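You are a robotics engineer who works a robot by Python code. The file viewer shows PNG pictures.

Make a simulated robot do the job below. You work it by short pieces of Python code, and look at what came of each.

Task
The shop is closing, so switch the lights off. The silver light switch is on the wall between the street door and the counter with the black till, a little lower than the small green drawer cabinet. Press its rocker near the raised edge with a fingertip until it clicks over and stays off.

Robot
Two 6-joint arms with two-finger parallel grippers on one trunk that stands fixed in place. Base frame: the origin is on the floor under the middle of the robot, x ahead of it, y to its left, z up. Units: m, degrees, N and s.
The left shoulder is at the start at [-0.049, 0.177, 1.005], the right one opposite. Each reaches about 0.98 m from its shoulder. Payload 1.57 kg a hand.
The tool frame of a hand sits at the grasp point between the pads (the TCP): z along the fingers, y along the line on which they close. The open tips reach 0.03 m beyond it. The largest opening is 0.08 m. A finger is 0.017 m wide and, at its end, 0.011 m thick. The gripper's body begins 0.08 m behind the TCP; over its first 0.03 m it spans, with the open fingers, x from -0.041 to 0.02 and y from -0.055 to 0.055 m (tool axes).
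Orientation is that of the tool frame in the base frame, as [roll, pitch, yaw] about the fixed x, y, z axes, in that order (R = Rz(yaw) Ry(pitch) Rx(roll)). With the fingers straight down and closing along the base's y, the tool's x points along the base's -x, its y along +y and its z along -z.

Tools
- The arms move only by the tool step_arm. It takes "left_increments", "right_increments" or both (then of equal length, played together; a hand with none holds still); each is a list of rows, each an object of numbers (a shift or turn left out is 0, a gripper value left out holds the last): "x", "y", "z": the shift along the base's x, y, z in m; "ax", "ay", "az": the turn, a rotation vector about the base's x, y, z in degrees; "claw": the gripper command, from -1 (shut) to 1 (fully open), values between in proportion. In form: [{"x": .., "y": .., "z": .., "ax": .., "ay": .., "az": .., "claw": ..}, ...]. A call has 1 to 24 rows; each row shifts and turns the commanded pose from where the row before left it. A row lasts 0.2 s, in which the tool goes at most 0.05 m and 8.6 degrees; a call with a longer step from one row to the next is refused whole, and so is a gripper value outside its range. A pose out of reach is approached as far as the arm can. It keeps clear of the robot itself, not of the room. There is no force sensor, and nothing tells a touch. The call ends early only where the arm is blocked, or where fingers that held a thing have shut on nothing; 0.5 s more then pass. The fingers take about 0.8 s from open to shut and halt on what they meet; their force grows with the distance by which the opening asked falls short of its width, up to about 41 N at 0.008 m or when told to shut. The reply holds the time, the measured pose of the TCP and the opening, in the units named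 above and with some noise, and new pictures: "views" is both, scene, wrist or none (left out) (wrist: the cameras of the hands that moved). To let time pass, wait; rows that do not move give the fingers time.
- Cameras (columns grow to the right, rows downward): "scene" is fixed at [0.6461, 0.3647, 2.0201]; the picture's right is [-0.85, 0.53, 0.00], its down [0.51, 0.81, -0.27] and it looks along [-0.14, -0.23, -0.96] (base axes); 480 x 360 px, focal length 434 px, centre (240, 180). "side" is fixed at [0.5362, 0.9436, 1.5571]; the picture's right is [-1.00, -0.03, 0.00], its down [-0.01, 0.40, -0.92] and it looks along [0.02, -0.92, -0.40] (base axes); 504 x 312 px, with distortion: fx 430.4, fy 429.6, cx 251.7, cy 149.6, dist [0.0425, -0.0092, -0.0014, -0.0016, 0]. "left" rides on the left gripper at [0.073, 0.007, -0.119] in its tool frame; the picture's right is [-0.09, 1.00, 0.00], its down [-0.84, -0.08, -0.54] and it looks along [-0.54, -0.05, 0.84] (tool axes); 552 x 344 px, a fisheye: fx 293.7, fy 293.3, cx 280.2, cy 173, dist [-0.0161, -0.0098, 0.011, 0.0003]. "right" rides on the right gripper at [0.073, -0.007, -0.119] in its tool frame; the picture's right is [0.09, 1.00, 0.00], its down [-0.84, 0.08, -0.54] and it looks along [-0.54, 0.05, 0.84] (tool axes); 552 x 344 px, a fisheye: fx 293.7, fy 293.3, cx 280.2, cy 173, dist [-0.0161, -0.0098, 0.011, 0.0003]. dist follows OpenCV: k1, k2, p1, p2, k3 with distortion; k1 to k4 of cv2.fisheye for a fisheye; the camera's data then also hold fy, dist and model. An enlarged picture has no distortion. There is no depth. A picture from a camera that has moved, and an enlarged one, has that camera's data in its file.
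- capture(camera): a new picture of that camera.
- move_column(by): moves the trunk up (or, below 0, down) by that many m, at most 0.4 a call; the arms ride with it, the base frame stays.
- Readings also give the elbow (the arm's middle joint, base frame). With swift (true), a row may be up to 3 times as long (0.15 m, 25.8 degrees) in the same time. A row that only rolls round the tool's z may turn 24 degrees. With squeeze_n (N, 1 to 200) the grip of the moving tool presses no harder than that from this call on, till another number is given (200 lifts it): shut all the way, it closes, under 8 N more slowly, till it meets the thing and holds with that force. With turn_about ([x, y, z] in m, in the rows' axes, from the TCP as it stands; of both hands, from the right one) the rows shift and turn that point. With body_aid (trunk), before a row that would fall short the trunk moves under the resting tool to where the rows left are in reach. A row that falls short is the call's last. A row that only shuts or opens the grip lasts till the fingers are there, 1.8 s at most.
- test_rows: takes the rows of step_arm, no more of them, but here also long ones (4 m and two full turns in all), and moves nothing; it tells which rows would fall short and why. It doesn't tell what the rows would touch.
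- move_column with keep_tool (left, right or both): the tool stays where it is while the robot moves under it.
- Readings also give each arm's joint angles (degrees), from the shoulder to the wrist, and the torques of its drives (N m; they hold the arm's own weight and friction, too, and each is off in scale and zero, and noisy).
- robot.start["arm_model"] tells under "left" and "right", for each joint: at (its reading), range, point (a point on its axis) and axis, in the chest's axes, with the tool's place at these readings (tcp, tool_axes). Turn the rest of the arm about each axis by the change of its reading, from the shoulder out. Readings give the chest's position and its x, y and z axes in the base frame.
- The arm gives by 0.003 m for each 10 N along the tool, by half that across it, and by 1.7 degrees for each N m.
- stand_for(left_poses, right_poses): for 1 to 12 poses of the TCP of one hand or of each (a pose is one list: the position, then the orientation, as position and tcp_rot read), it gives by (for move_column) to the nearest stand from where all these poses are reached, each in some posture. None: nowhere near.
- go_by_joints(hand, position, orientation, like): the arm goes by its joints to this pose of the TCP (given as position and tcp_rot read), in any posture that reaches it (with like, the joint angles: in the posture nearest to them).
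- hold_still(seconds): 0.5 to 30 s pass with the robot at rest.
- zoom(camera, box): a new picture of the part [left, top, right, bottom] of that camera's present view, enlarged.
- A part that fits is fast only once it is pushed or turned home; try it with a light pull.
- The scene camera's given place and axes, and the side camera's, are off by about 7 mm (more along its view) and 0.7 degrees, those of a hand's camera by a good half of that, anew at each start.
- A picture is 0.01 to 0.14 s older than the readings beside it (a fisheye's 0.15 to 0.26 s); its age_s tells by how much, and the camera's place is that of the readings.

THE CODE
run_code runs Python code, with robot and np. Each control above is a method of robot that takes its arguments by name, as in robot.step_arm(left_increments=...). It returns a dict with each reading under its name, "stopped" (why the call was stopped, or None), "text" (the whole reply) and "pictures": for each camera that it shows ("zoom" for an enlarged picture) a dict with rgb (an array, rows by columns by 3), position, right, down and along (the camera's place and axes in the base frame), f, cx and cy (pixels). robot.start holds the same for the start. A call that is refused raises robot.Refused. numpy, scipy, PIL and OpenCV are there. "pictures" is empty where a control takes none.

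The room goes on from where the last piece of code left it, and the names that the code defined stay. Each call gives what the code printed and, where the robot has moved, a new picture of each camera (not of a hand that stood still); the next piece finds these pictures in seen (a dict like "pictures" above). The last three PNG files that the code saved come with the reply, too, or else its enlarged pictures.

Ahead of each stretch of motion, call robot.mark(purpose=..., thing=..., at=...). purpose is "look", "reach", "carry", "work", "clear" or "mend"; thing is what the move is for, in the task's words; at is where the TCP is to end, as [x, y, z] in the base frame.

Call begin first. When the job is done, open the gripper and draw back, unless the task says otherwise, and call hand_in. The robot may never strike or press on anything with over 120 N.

Request:
begin()

```text
The code runs in /workdir/runs/start0.
time_s: 0.0
left_position: [0.3687, 0.3695, 1.2761]
left_tcp_rot: [-180.0, 0.0, 179.9]
left_grip_width: 0.0801
left_joint angles: [28.8, 9.5, 0.0, 50.0, 3.6, 83.4, -29.0]
left_joint torques: [1.21, -13.01, 0.89, -6.06, 0.14, -0.08, -0.13]
left_elbow: [0.0448, 0.2039, 1.3322]
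right_position: [0.3499, -0.0009, 1.3346]
right_tcp_rot: [-180.0, 0.0, -180.0]
right_grip_width: 0.0801
right_joint angles: [-28.6, 16.6, 0.0, 32.5, -3.6, 83.4, 28.8]
right_joint torques: [0.19, -14.19, -0.14, -6.43, -0.03, 0.04, 0.08]
right_elbow: [0.0796, -0.1271, 1.3201]
trunk travel left (down, up): [-0.286, 0.042]
chest position: [-0.0791, -0.0001, 1.009]
chest axes: [[0.9914, 0.0, -0.1308], [0.0, 1.0, 0.0], [0.1308, 0.0, 0.9914]]
at 0 s; pictures: scene, right, left, side
```

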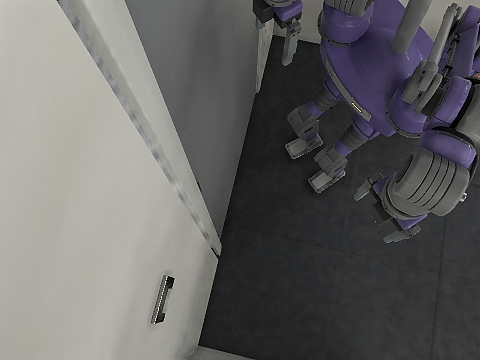

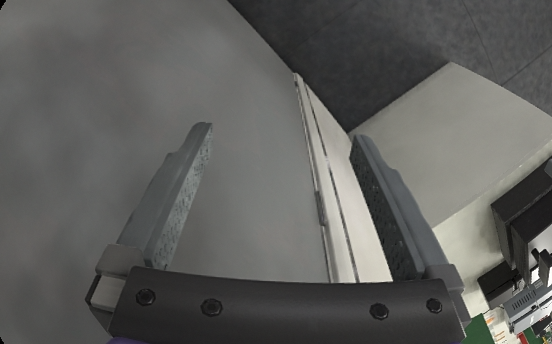

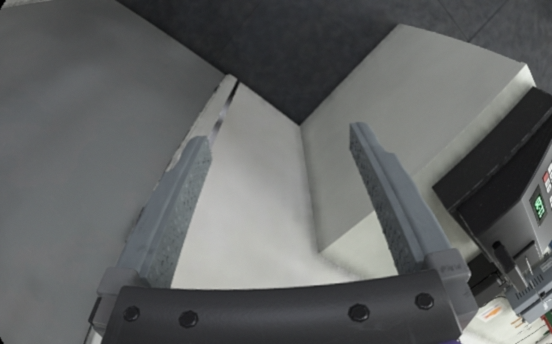

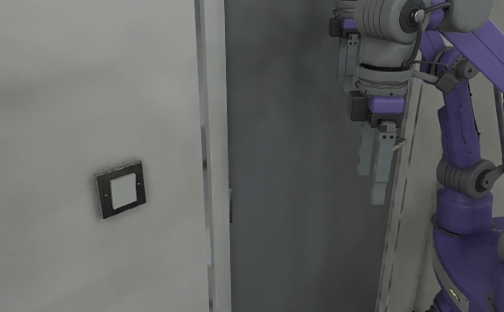

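```python
from PIL import Image
print(robot.start.keys())
print(robot.start["arm_model"])
zs = robot.zoom(camera="side", box=[80,150,164,230])
zc = robot.zoom(camera="scene", box=[125,260,205,340])
for n,z in (("zs",zs),("zc",zc)):
    p=z["pictures"]["zoom"]
    print({k:v for k,v in p.items() if k!="rgb"}, p["rgb"].shape)
    Image.fromarray(p["rgb"]).save(n+".png")
```

```text
dict_keys(['stopped', 'text', 'time_s', 'left_position', 'left_tcp_rot', 'left_grip_width', 'left_joint angles', 'left_joint torques', 'left_elbow', 'right_position', 'right_tcp_rot', 'right_grip_width', 'right_joint angles', 'right_joint torques', 'right_elbow', 'trunk travel left (down, up)', 'chest position', 'chest axes', 'pictures', 'arm_model'])
{'left': {'at': [28.83, 9.48, 0.0, 50.04, 3.64, 83.42, -29.04], 'range': [[-129.0, 129.0], [-52.0, 84.0], [0.0, 0.0], [28.0, 167.0], [-164.0, 164.0], [-115.0, 115.0], [-172.0, 172.0]], 'point': [[0.03, 0.1766, -0.1619], [0.03, 0.1766, 0.0], [0.0449, 0.1847, 0.1016], [0.0795, 0.2038, 0.3385], [0.2922, 0.3209, 0.542], [0.3798, 0.3691, 0.542], [0.3883, 0.3691, 0.4775]], 'axis': [[0.0, 0.0, 1.0], [0.0, 0.0, 0.0], [0.0, 0.0, 0.0], [0.0, 0.0, 0.0], [-0.8761, -0.4822, 0.0], [-0.4813, 0.8743, -0.0635], [-0.1308, 0.0, 0.9914]], 'slides': [False, False, False, False, False, False, False], 'tcp': [0.4086, 0.3691, 0.3239], 'tool_axes': [[-0.9914, 0.0, -0.1308], [0.0, 1.0, 0.0001], [0.1308, 0.0, -0.9914]]}, 'right': {'at': [-28.55, 16.57, 0.0, 32.53, -3.62, 83.4, 28.77], 'range': [[-129.0, 129.0], [-52.0, 84.0], [0.0, 0.0], [28.0, 167.0], [-164.0, 164.0], [-115.0, 115.0], [-172.0, 172.0]], 'point': [[0.03, -0.1766, -0.1619], [0.03, -0.1766, 0.0], [0.0558, -0.1625, 0.0987], [0.116, -0.1298, 0.3289], [0.2656, -0.0483, 0.596], [0.3535, -0.0005, 0.596], [0.362, -0.0005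, 0.5316]], 'axis': [[0.0, 0.0, -1.0], [0.0, 0.0, 0.0], [0.0, 0.0, 0.0], [0.0, 0.0, 0.0], [0.8784, 0.478, 0.0], [-0.477, 0.8766, -0.0631], [0.131, -0.0001, -0.9914]], 'slides': [False, False, False, False, False, False, False], 'tcp': [0.3823, -0.0006, 0.3779], 'tool_axes': [[-0.9914, 0.0001, -0.131], [0.0001, 1.0, -0.0001], [0.131, -0.0001, -0.9914]]}}
{'position': array([0.5362, 0.9436, 1.5571]), 'right': array([-0.9996, -0.0266,  0.    ]), 'down': array([-0.0106,  0.3995, -0.9167]), 'along': array([ 0.0244, -0.9163, -0.3997]), 'f': 1684.3, 'cx': 756.1, 'cy': -1.7, 'age_s': 0.065} (313, 504, 3)
{'position': array([0.6461, 0.3647, 2.0201]), 'right': array([-0.8458,  0.5334,  0.    ]), 'down': array([ 0.5135,  0.8142, -0.271 ]), 'along': array([-0.1446, -0.2292, -0.9626]), 'f': 1954.1, 'cx': 577.5, 'cy': -360.0, 'age_s': 0.113} (360, 480, 3)
at 0 s; pictures: zs.png, zc.png
```

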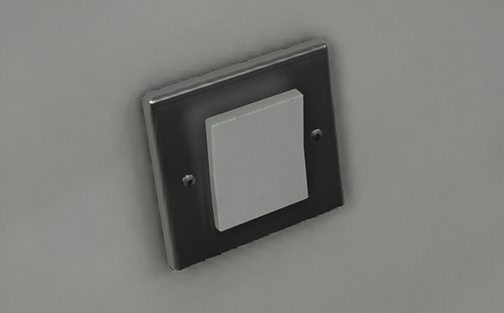

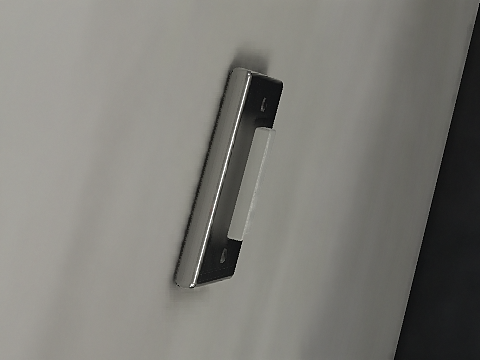

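```python
zs2 = robot.zoom(camera="side", box=[90,160,150,220])
zc2 = robot.zoom(camera="scene", box=[135,270,195,330])
for n,z in (("zs2",zs2),("zc2",zc2)):
    p=z["pictures"]["zoom"]
    print({k:v for k,v in p.items() if k!="rgb"}, p["rgb"].shape)
    im=Image.fromarray(p["rgb"])
    im.resize((im.width*3,im.height*3),Image.LANCZOS).save(n+".png")
```

```text
{'position': array([0.5362, 0.9436, 1.5571]), 'right': array([-0.9996, -0.0266,  0.    ]), 'down': array([-0.0106,  0.3995, -0.9167]), 'along': array([ 0.0244, -0.9163, -0.3997]), 'f': 2245.0, 'cx': 934.5, 'cy': -54.3, 'age_s': 0.065} (313, 504, 3)
{'position': array([0.6461, 0.3647, 2.0201]), 'right': array([-0.8458,  0.5334,  0.    ]), 'down': array([ 0.5135,  0.8142, -0.271 ]), 'along': array([-0.1446, -0.2292, -0.9626]), 'f': 2605.5, 'cx': 690.0, 'cy': -540.0, 'age_s': 0.113} (360, 480, 3)
at 0 s; pictures: zs2.png, zc2.png
```

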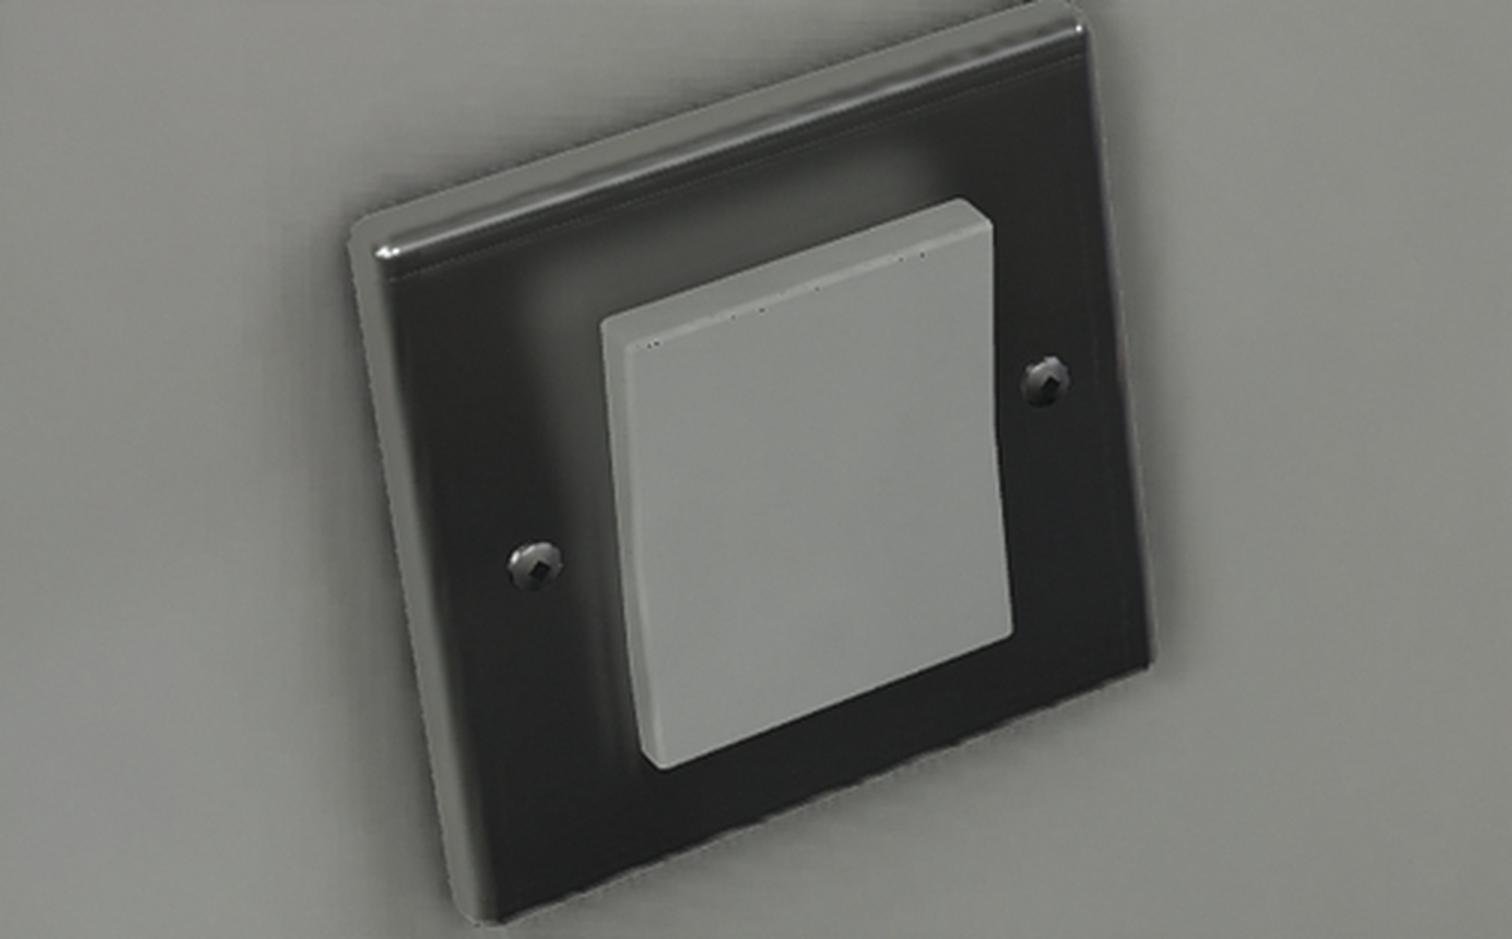

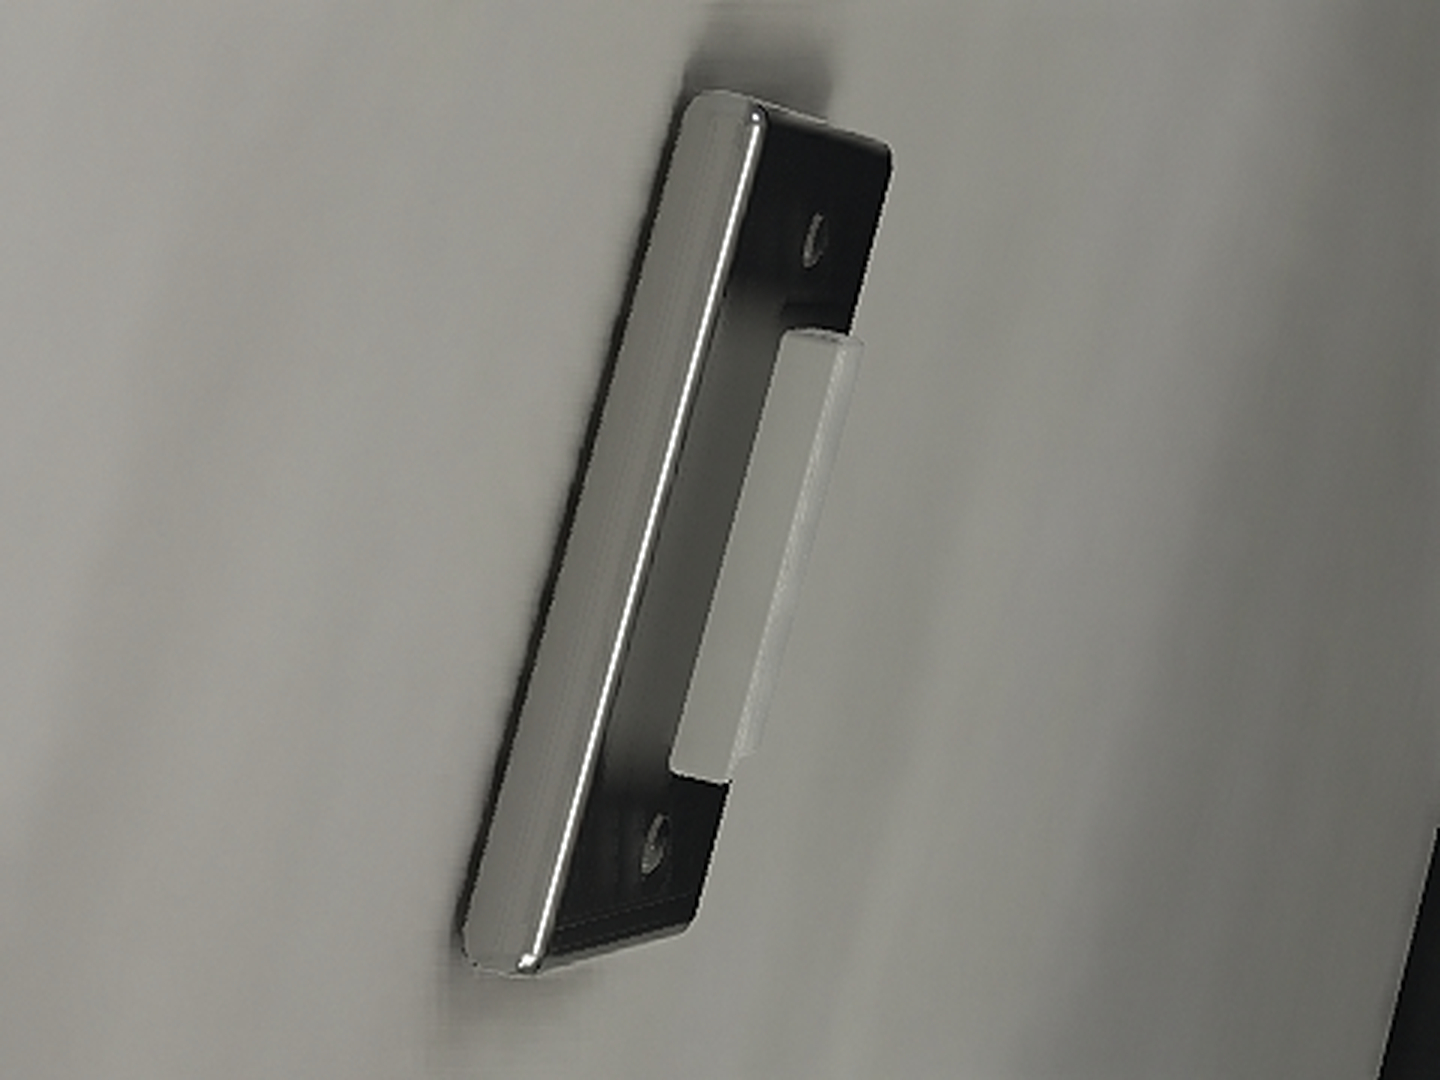

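```python
def ray(p,u,v,s=1):
    u=(u+0.5)/s-0.5; v=(v+0.5)/s-0.5
    d=np.array(p["along"])+np.array(p["right"])*(u-p["cx"])/p["f"]+np.array(p["down"])*(v-p["cy"])/p["f"]
    return np.array(p["position"]),d/np.linalg.norm(d)
def tri(rs):
    A=np.zeros((3,3));b=np.zeros(3)
    for o,d in rs:
        M=np.eye(3)-np.outer(d,d);A+=M;b+=M@o
    x=np.linalg.solve(A,b)
    return x,[np.linalg.norm((np.eye(3)-np.outer(d,d))@(x-o)) for o,d in rs]
PS=zs2["pictures"]["zoom"];PC=zc2["pictures"]["zoom"]
pts={"screwL":((535,566),(655,843)),"screwR":((1046,381),(815,240)),
"plateTL":((386,254),(527,964)),"plateTR":((1079,29),(756,118)),
"plateBL":((500,920),(692,930)),"plateBR":((1150,664),(890,152)),
"rockTL":((630,349),(732,778)),"rockTR":((991,221),(838,342)),
"rockbaseTL":((602,321),(669,770)),"rockbaseTR":((963,198),(783,331)),
"rockBL":((664,769),(756,752)),"rockBR":((1013,632),(864,341))}
P={}
for k,(a,b) in pts.items():
    x,e=tri([ray(PS,*a,3),ray(PC,*b,3)]);P[k]=x
    print(k,x.round(4),np.round(e,4))
for a,b in (("screwL","screwR"),("plateTL","plateTR"),("plateBL","plateBR"),("rockTL","rockTR")):
    d=P[a]-P[b];print(a,np.linalg.norm(d),np.degrees(np.arctan2(d[1],d[0])),d)
```

```text
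screwL [0.7893 0.3128 1.1935] [0.0091 0.0091]
screwR [0.7458 0.2694 1.1937] [0.0087 0.0087]
plateTL [0.798  0.3185 1.2339] [0.0087 0.0087]
plateTR [0.7403 0.2608 1.234 ] [0.0085 0.0085]
plateBL [0.7966 0.3198 1.153 ] [0.0089 0.0089]
plateBR [0.7395 0.2608 1.1518] [0.0093 0.0093]
rockTL [0.7754 0.3132 1.2203] [0.009 0.009]
rockTR [0.7457 0.2824 1.2206] [0.0086 0.0086]
rockbaseTL [0.7798 0.3093 1.2215] [0.0088 0.0088]
rockbaseTR [0.7497 0.2787 1.2215] [0.0086 0.0086]
rockBL [0.7803 0.3085 1.1656] [0.009 0.009]
rockBR [0.7499 0.2781 1.1659] [0.009 0.009]
screwL 0.06141197361107271 44.9273117556888 [ 0.0434795   0.04336931 -0.00025803]
plateTL 0.08162492735454616 44.96498277138493 [ 5.77527692e-02  5.76822193e-02 -8.94090817e-05]
plateBL 0.08201913443755571 45.94146076989772 [0.05702955 0.05893521 0.00118751]
rockTL 0.04281338627894293 46.00084967515907 [ 0.02973969  0.03079727 -0.00025545]
at 0 s; pictures: none, as the robot has not moved
```

```python
import cv2
from scipy.spatial.transform import Rotation as Rot
for c in ("left","right"):
    p=robot.capture(camera=c)["pictures"][c]
    print({k:v for k,v in p.items() if k!="rgb"})
    im=Image.fromarray(p["rgb"]); im.resize((im.width*2,im.height*2),Image.LANCZOS).save(c+"0.png")
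    globals()[c+"0"]=p
def fray(p,u,v,s=1):
    u=(u+0.5)/s-0.5; v=(v+0.5)/s-0.5
    K=np.array([[p["f"],0,p["cx"]],[0,p.get("fy",p["f"]),p["cy"]],[0,0,1]])
    x=cv2.fisheye.undistortPoints(np.array([[[u,v]]],float),K,np.array(p["dist"],float))[0,0]
    d=np.array(p["along"])+np.array(p["right"])*x[0]+np.array(p["down"])*x[1]
    return np.array(p["position"]),d/np.linalg.norm(d)
def onz(r,z): o,d=r; return o+d*(z-o[2])/d[2]
print("counter foot at wall",onz(fray(left0,301,124),0))
print("counter foot outer",onz(fray(left0,399,24),0))
print("door frame foot",onz(fray(left0,238,80),0))
print("counter top outer", tri([fray(left0,526,64),(onz(fray(left0,399,24),0),np.array([0,0,1.]))]))
nin=np.array([1,-1,0])/np.sqrt(2)
Rt=np.column_stack([[0,0,-1],np.cross(nin,[0,0,-1]),nin])
print(Rt, Rot.from_matrix(Rt).as_euler("xyz",degrees=True))
R0=Rot.from_euler("xyz",robot.start["left_tcp_rot"],degrees=True)
rv=(Rot.from_matrix(Rt)*R0.inv()).as_rotvec(degrees=True);print(rv,np.linalg.norm(rv))
tgt=np.array([0.7615,0.2965,1.211])
pre=tgt-nin*(0.03+0.07)
d=pre-np.array(robot.start["left_position"]);print(pre,d)
rows=[dict(x=d[0],y=d[1],z=d[2],ax=rv[0],ay=rv[1],az=rv[2]),dict(x=nin[0]*0.085,y=nin[1]*0.085)]
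print(robot.test_rows(left_increments=rows)["text"])
```

```text
{'position': array([0.295 , 0.3766, 1.3945]), 'right': array([ 9.250e-02,  9.957e-01, -9.000e-04]), 'down': array([ 0.8363, -0.0772,  0.5428]), 'along': array([ 0.5404, -0.051 , -0.8399]), 'f': 293.7, 'cx': 280.2, 'cy': 173.0, 'fy': 293.3, 'dist': array([-0.0161, -0.0098,  0.011 ,  0.0003]), 'model': 'fisheye', 'age_s': 0.227}
{'position': array([ 0.2765, -0.0085,  1.4526]), 'right': array([-0.0904,  0.9959, -0.001 ]), 'down': array([0.8367, 0.0766, 0.5423]), 'along': array([ 0.5401,  0.0482, -0.8402]), 'f': 293.7, 'cx': 280.2, 'cy': 173.0, 'fy': 293.3, 'dist': array([-0.0161, -0.0098,  0.011 ,  0.0003]), 'model': 'fisheye', 'age_s': 0.167}
counter foot at wall [0.90218688 0.42657205 0.        ]
counter foot outer [3.93768166e-01 9.40120024e-01 2.22044605e-16]
door frame foot [0.6361789  0.13738488 0.        ]
counter top outer (array([0.39102683, 0.9405731 , 0.86379778]), [np.float64(0.0027785207291182684), np.float64(0.0027785207291182706)])
[[ 0.          0.70710678  0.70710678]
 [ 0.          0.70710678 -0.70710678]
 [-1.          0.          0.        ]] [45. 90.  0.]
[-35.2471357  -84.88451946 -35.09893066] 98.38535029642014
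[0.69078932 0.36721068 1.211     ] [ 0.32208932 -0.00228932 -0.0651    ]
every row is in reach
at 0 s; pictures: scene, side, left0.png, right0.png
```

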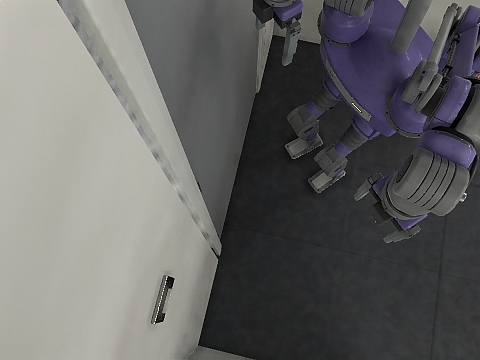

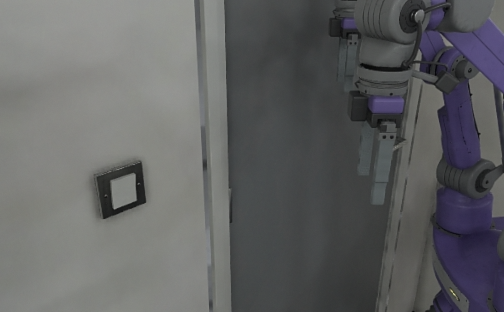

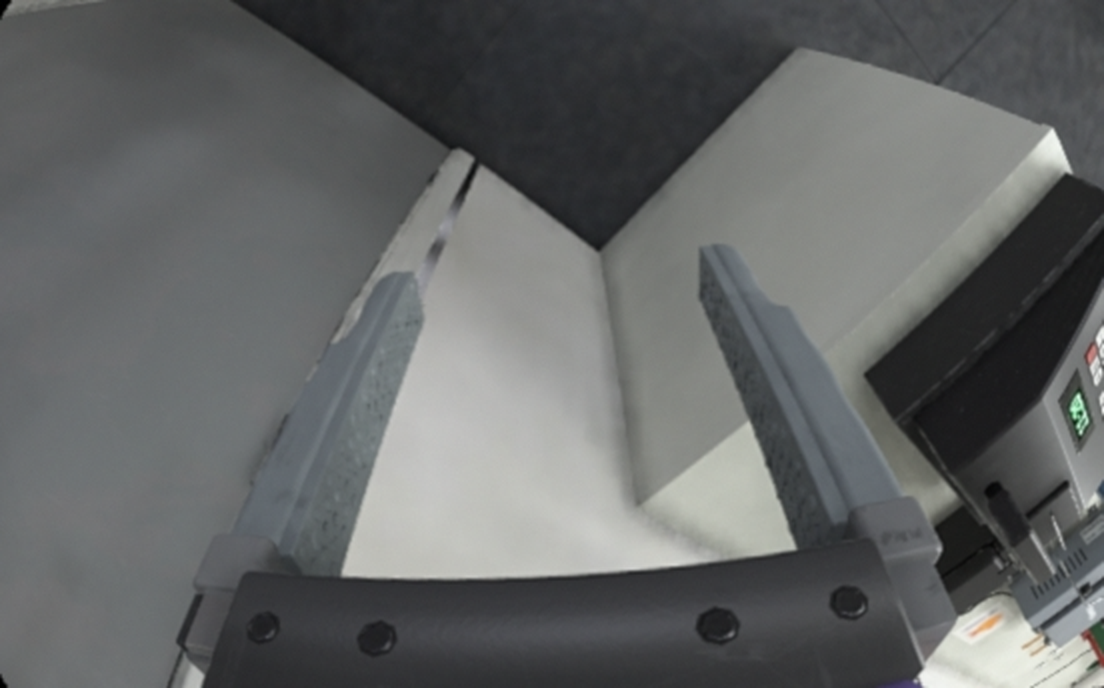

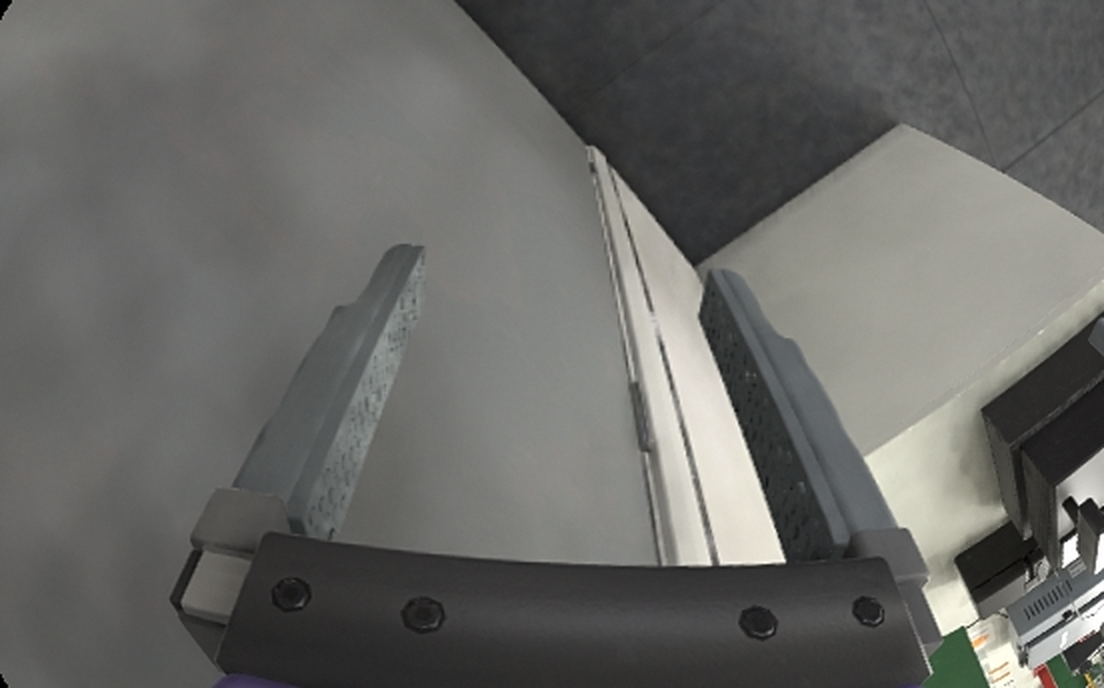

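```python
def ease(n,ramp=3):
    w=np.array([min(1,(i+1)/(ramp+1),(n-i)/(ramp+1)) for i in range(n)]);return w/w.sum()
def mkrows(d,rv,n,claw=None,ramp=3):
    rows=[]
    for i,w in enumerate(ease(n,ramp)):
        r=dict(x=d[0]*w,y=d[1]*w,z=d[2]*w,ax=rv[0]*w,ay=rv[1]*w,az=rv[2]*w)
        if claw is not None: r["claw"]=claw(i)
        rows.append({k:float(v) for k,v in r.items()})
    return rows
rows=mkrows(d,rv,16,claw=lambda i:max(-1,1-2*(i+1)/10))
t=robot.test_rows(left_increments=rows)["text"];print(t)
if t.startswith("every row"):
    robot.mark(purpose="reach",thing="rocker of the silver light switch",at=[float(v) for v in pre])
    r=robot.step_arm(left_increments=rows)
    print(r["text"])
```

```text
every row is in reach
time_s: 3.6
left_position: [0.6927, 0.3664, 1.2104]
left_tcp_rot: [-134.2, 89.6, -179.2]
left_grip_width: 0.0001
left_joint angles: [32.0, 43.7, 0.0, 83.9, 95.2, 77.3, -96.3]
left_joint torques: [2.42, -23.69, 0.58, -7.28, 1.57, 0.06, -0.18]
left_elbow: [0.1812, 0.3018, 1.2248]
right_position: [0.3502, -0.0007, 1.3346]
right_tcp_rot: [-180.0, 0.0, -180.0]
right_grip_width: 0.0801
right_joint angles: [-28.6, 16.6, 0.0, 32.5, -3.6, 83.4, 28.8]
right_joint torques: [-0.12, -14.21, -0.62, -6.5, -0.07, 0.06, 0.07]
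right_elbow: [0.0815, -0.1301, 1.322]
left joints allow a turn about the tool's z of: [70.0, -260.0]
trunk travel left (down, up): [-0.286, 0.042]
chest position: [-0.0789, 0.0, 1.0091]
chest axes: [[0.9914, 0.0, -0.131], [0.0, 1.0, -0.0001], [0.131, 0.0001, 0.9914]]
at 4 s; pictures: scene, left, side
```

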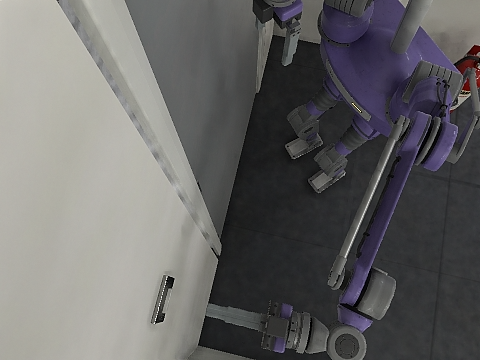

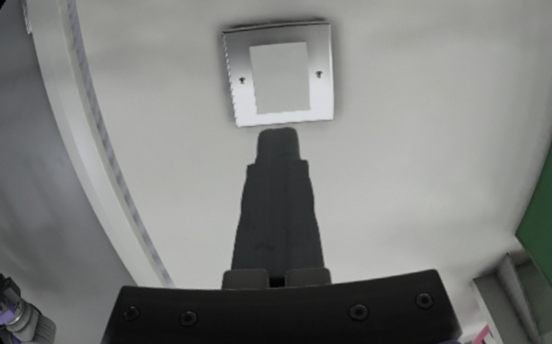

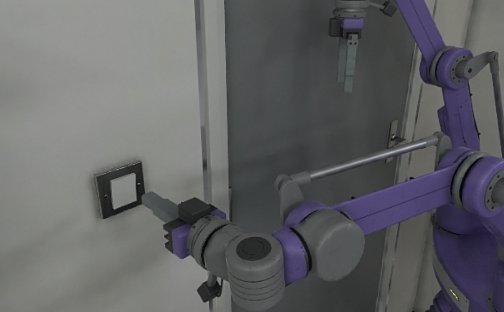

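```python
Z={}
for n,c,b in (("zl","left",[210,10,350,170]),("zs3","side",[88,155,178,225]),("zc3","scene",[140,265,240,340])):
    p=robot.zoom(camera=c,box=b)["pictures"]["zoom"];Z[n]=p
    print({k:v for k,v in p.items() if k!="rgb"}, p["rgb"].shape)
    im=Image.fromarray(p["rgb"])
    im.resize((im.width*3,im.height*3),Image.LANCZOS).save(n+".png")
```

```text
{'position': array([0.6128, 0.4562, 1.1392]), 'right': array([0.7049, 0.7035, 0.0902]), 'down': array([-0.4346,  0.328 ,  0.8388]), 'along': array([ 0.5605, -0.6305,  0.537 ]), 'f': 875.1, 'cx': 276.6, 'cy': 560.8, 'age_s': 0.217} (552, 552, 3)
{'position': array([0.5362, 0.9436, 1.5571]), 'right': array([-0.9996, -0.0266,  0.    ]), 'down': array([-0.0106,  0.3995, -0.9167]), 'along': array([ 0.0244, -0.9163, -0.3997]), 'f': 1922.4, 'cx': 778.7, 'cy': -24.3, 'age_s': 0.122} (313, 504, 3)
{'position': array([0.6461, 0.3647, 2.0201]), 'right': array([-0.8458,  0.5334,  0.    ]), 'down': array([ 0.5135,  0.8142, -0.271 ]), 'along': array([-0.1446, -0.2292, -0.9626]), 'f': 2084.4, 'cx': 480.0, 'cy': -408.0, 'age_s': 0.103} (360, 480, 3)
at 4 s; pictures: zl.png, zs3.png, zc3.png
```

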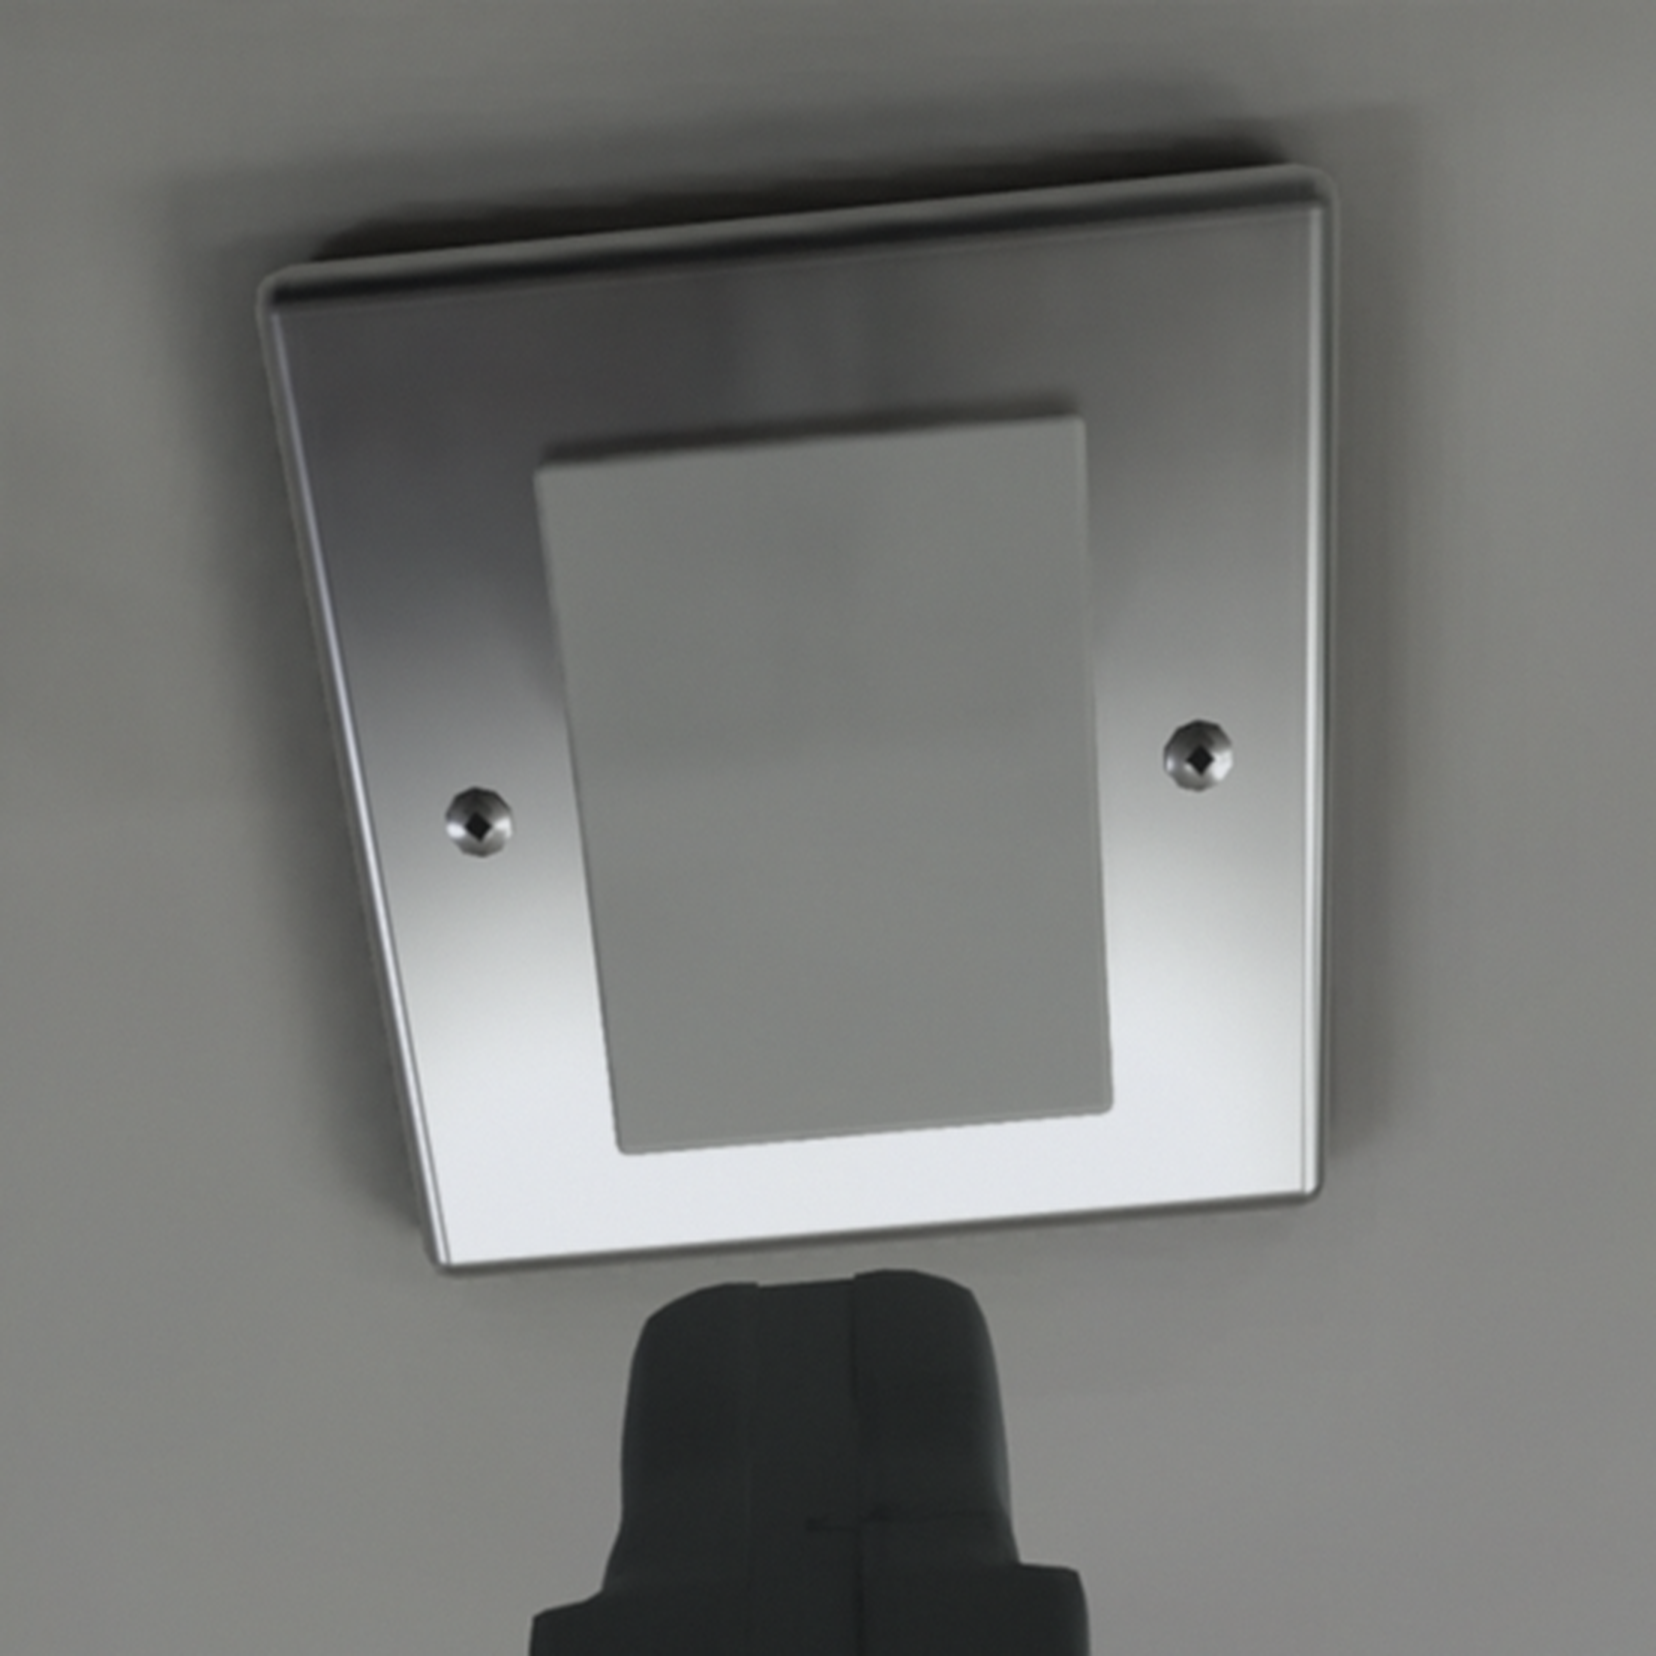

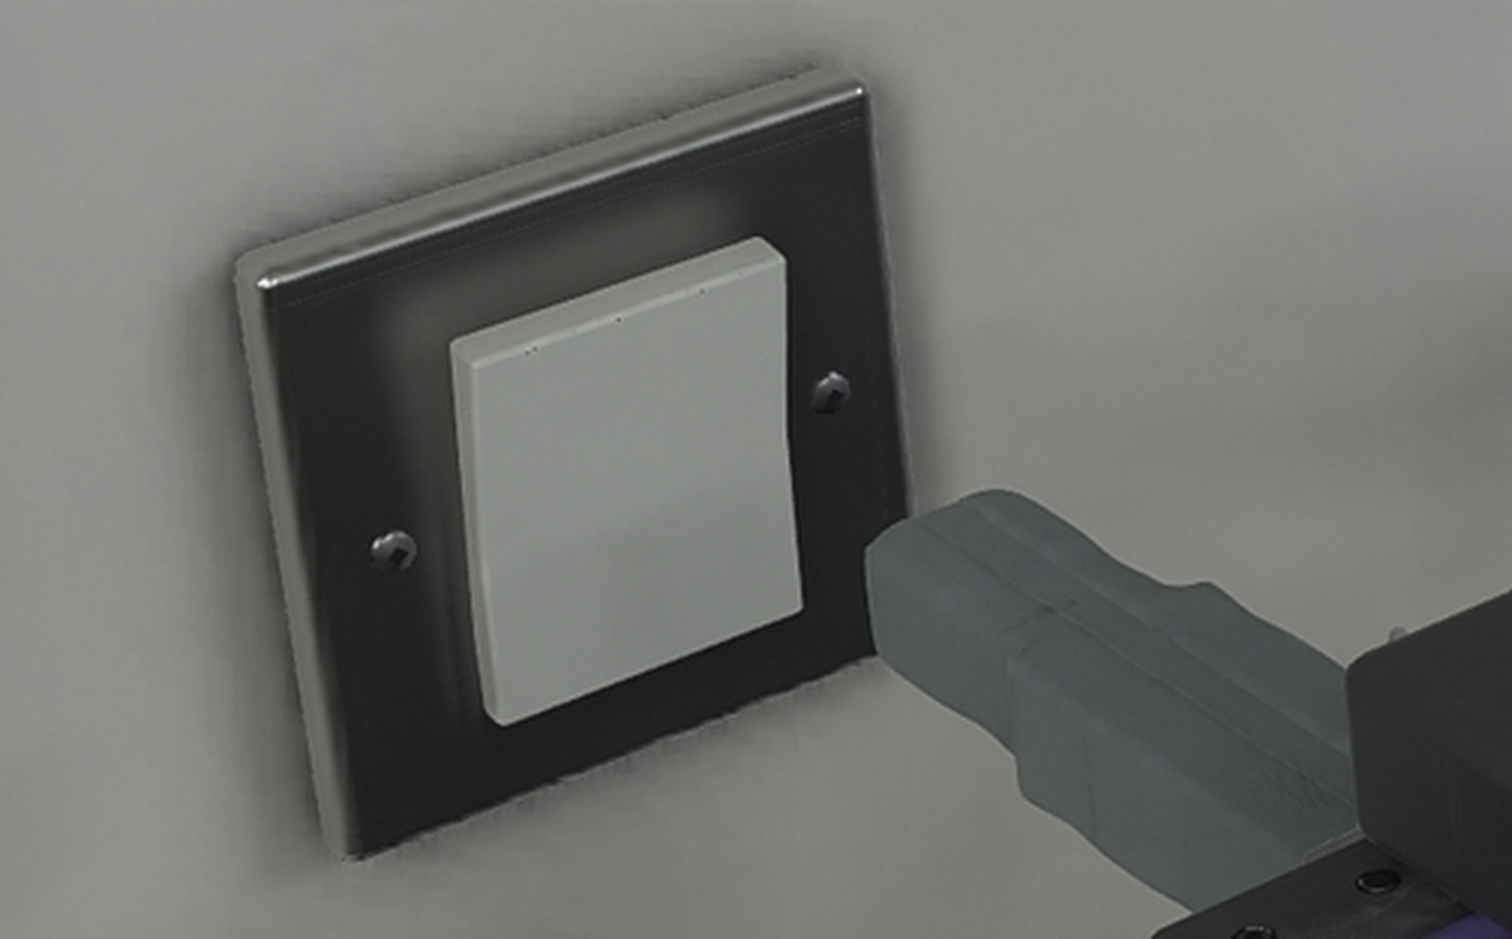

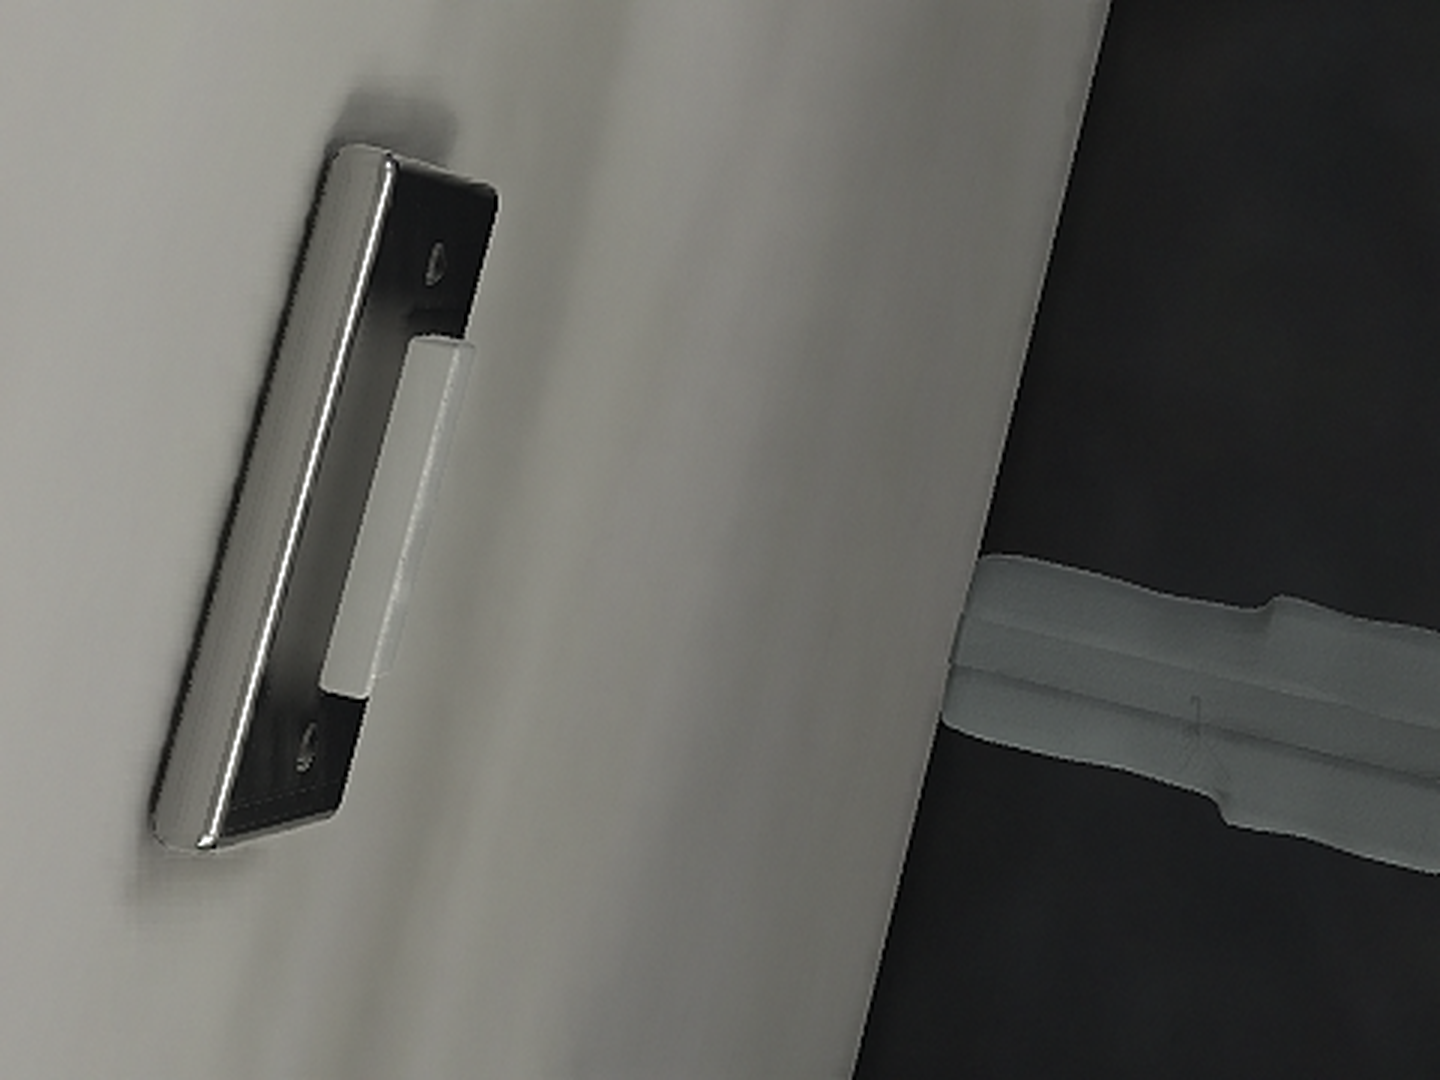

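```python
tl=np.array([1,1,0])/np.sqrt(2)
B=np.array([nin,tl,[0,0,1]])
tip,e=tri([ray(Z["zs3"],935,508,3),ray(Z["zc3"],958,640,3)])
Rn=Rot.from_euler("xyz",r["left_tcp_rot"],degrees=True).as_matrix()
tcp=np.array(r["left_position"])
tipk=tcp+Rn@np.array([-0.0075,0,0.03])
print("tip top tri",tip,e,"kin",tipk,"diff",B@(tip-tipk))
top=(P["rockTL"]+P["rockTR"])/2
print("rocker top rel tip top",B@(top-tip))
print("screws rel tip top",B@((P["screwL"]+P["screwR"])/2-tip))
# hand camera: scale from the screws' spacing
rl=ray(Z["zl"],1199,757,3);rr=ray(Z["zl"],479,823,3)
def onn(r_,c): o,d=r_; return o+d*(c-o@nin)/(d@nin)
o=rl[0]
s=np.linalg.norm(onn(rl,o@nin+1)-onn(rr,o@nin+1))
for w in (0.0603,0.0614):
    c=o@nin+w/s
    m=(onn(rl,c)+onn(rr,c))/2
    print(w,"screws rel tip (hand)",B@(m-tipk))
    m2=(onn(ray(Z["zl"],620,1153,3),c-0.010)+onn(ray(Z["zl"],1112,1110,3),c-0.010))/2
    print("   top",B@(m2-tipk))
print("tip lower edge by hand cam",B@(onn(ray(Z["zl"],806,1277,3),tipk@nin)-tipk))
```

```text
tip top tri [0.71070834 0.34549979 1.2195353 ] [np.float64(0.008312738035911633), np.float64(0.008312738035911586)] kin [0.71396505 0.34518752 1.2177538 ] diff [-0.00252366 -0.00208203  0.00178149]
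rocker top rel tip top [0.068994   0.00151134 0.00093061]
screws rel tip top [ 0.07864755  0.00170759 -0.02594335]
0.0603 screws rel tip (hand) [ 0.07461325  0.00221839 -0.0233965 ]
   top [0.06461325 0.00230381 0.00273513]
0.0614 screws rel tip (hand) [ 0.07871126  0.00213183 -0.02239032]
   top [0.06871126 0.00221485 0.0042871 ]
tip lower edge by hand cam [-3.92477912e-17 -6.93237765e-04 -1.26979424e-02]
at 4 s; pictures: none, as the robot has not moved
```

```python
steps=[0.010,0.018,0.018,0.012,0.007,0.004,0.003,0.003,0.002]
side=tl*0.0017+np.array([0,0,-0.001])
rows=[]
for i,s_ in enumerate(steps):
    v=nin*s_+(side/4 if i<4 else 0)
    rows.append(dict(x=float(v[0]),y=float(v[1]),z=float(v[2])))
end=tcp+nin*sum(steps)+side
robot.mark(purpose="work",thing="rocker of the silver light switch",at=[float(v) for v in end])
r2=robot.step_arm(left_increments=rows)
print(r2["text"]);print("advance",B@(np.array(r2["left_position"])-tcp))
for n,c,b in (("zs4","side",[88,155,178,225]),("zc4","scene",[140,265,240,340])):
    p=robot.zoom(camera=c,box=b)["pictures"]["zoom"];Z[n]=p
    im=Image.fromarray(p["rgb"])
    im.resize((im.width*3,im.height*3),Image.LANCZOS).save(n+".png")
```

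```text
time_s: 5.7
left_position: [0.7445, 0.3156, 1.2109]
left_tcp_rot: [-142.2, 89.6, 172.6]
left_grip_width: 0.0001
left_joint angles: [25.9, 50.8, 0.0, 76.8, 95.3, 71.2, -96.8]
left_joint torques: [-1.12, -23.65, 0.62, -7.65, 1.87, -0.48, -0.15]
left_elbow: [0.217, 0.292, 1.1866]
right_position: [0.3493, -0.0006, 1.3342]
right_tcp_rot: [-180.0, 0.1, -180.0]
right_grip_width: 0.0801
right_joint angles: [-28.6, 16.6, 0.0, 32.5, -3.6, 83.4, 28.8]
right_joint torques: [0.04, -13.58, -0.15, -6.9, -0.03, -0.02, 0.14]
right_elbow: [0.0785, -0.1316, 1.321]
left joints allow a turn about the tool's z of: [70.0, -270.0]
trunk travel left (down, up): [-0.286, 0.042]
chest position: [-0.0799, -0.0001, 1.0085]
chest axes: [[0.9915, 0.0, -0.1301], [0.0, 1.0, -0.0003], [0.1301, 0.0003, 0.9915]]
advance [0.07254916 0.00070711 0.0005    ]
at 6 s; pictures: scene, left, side, zs4.png, zc4.png
```

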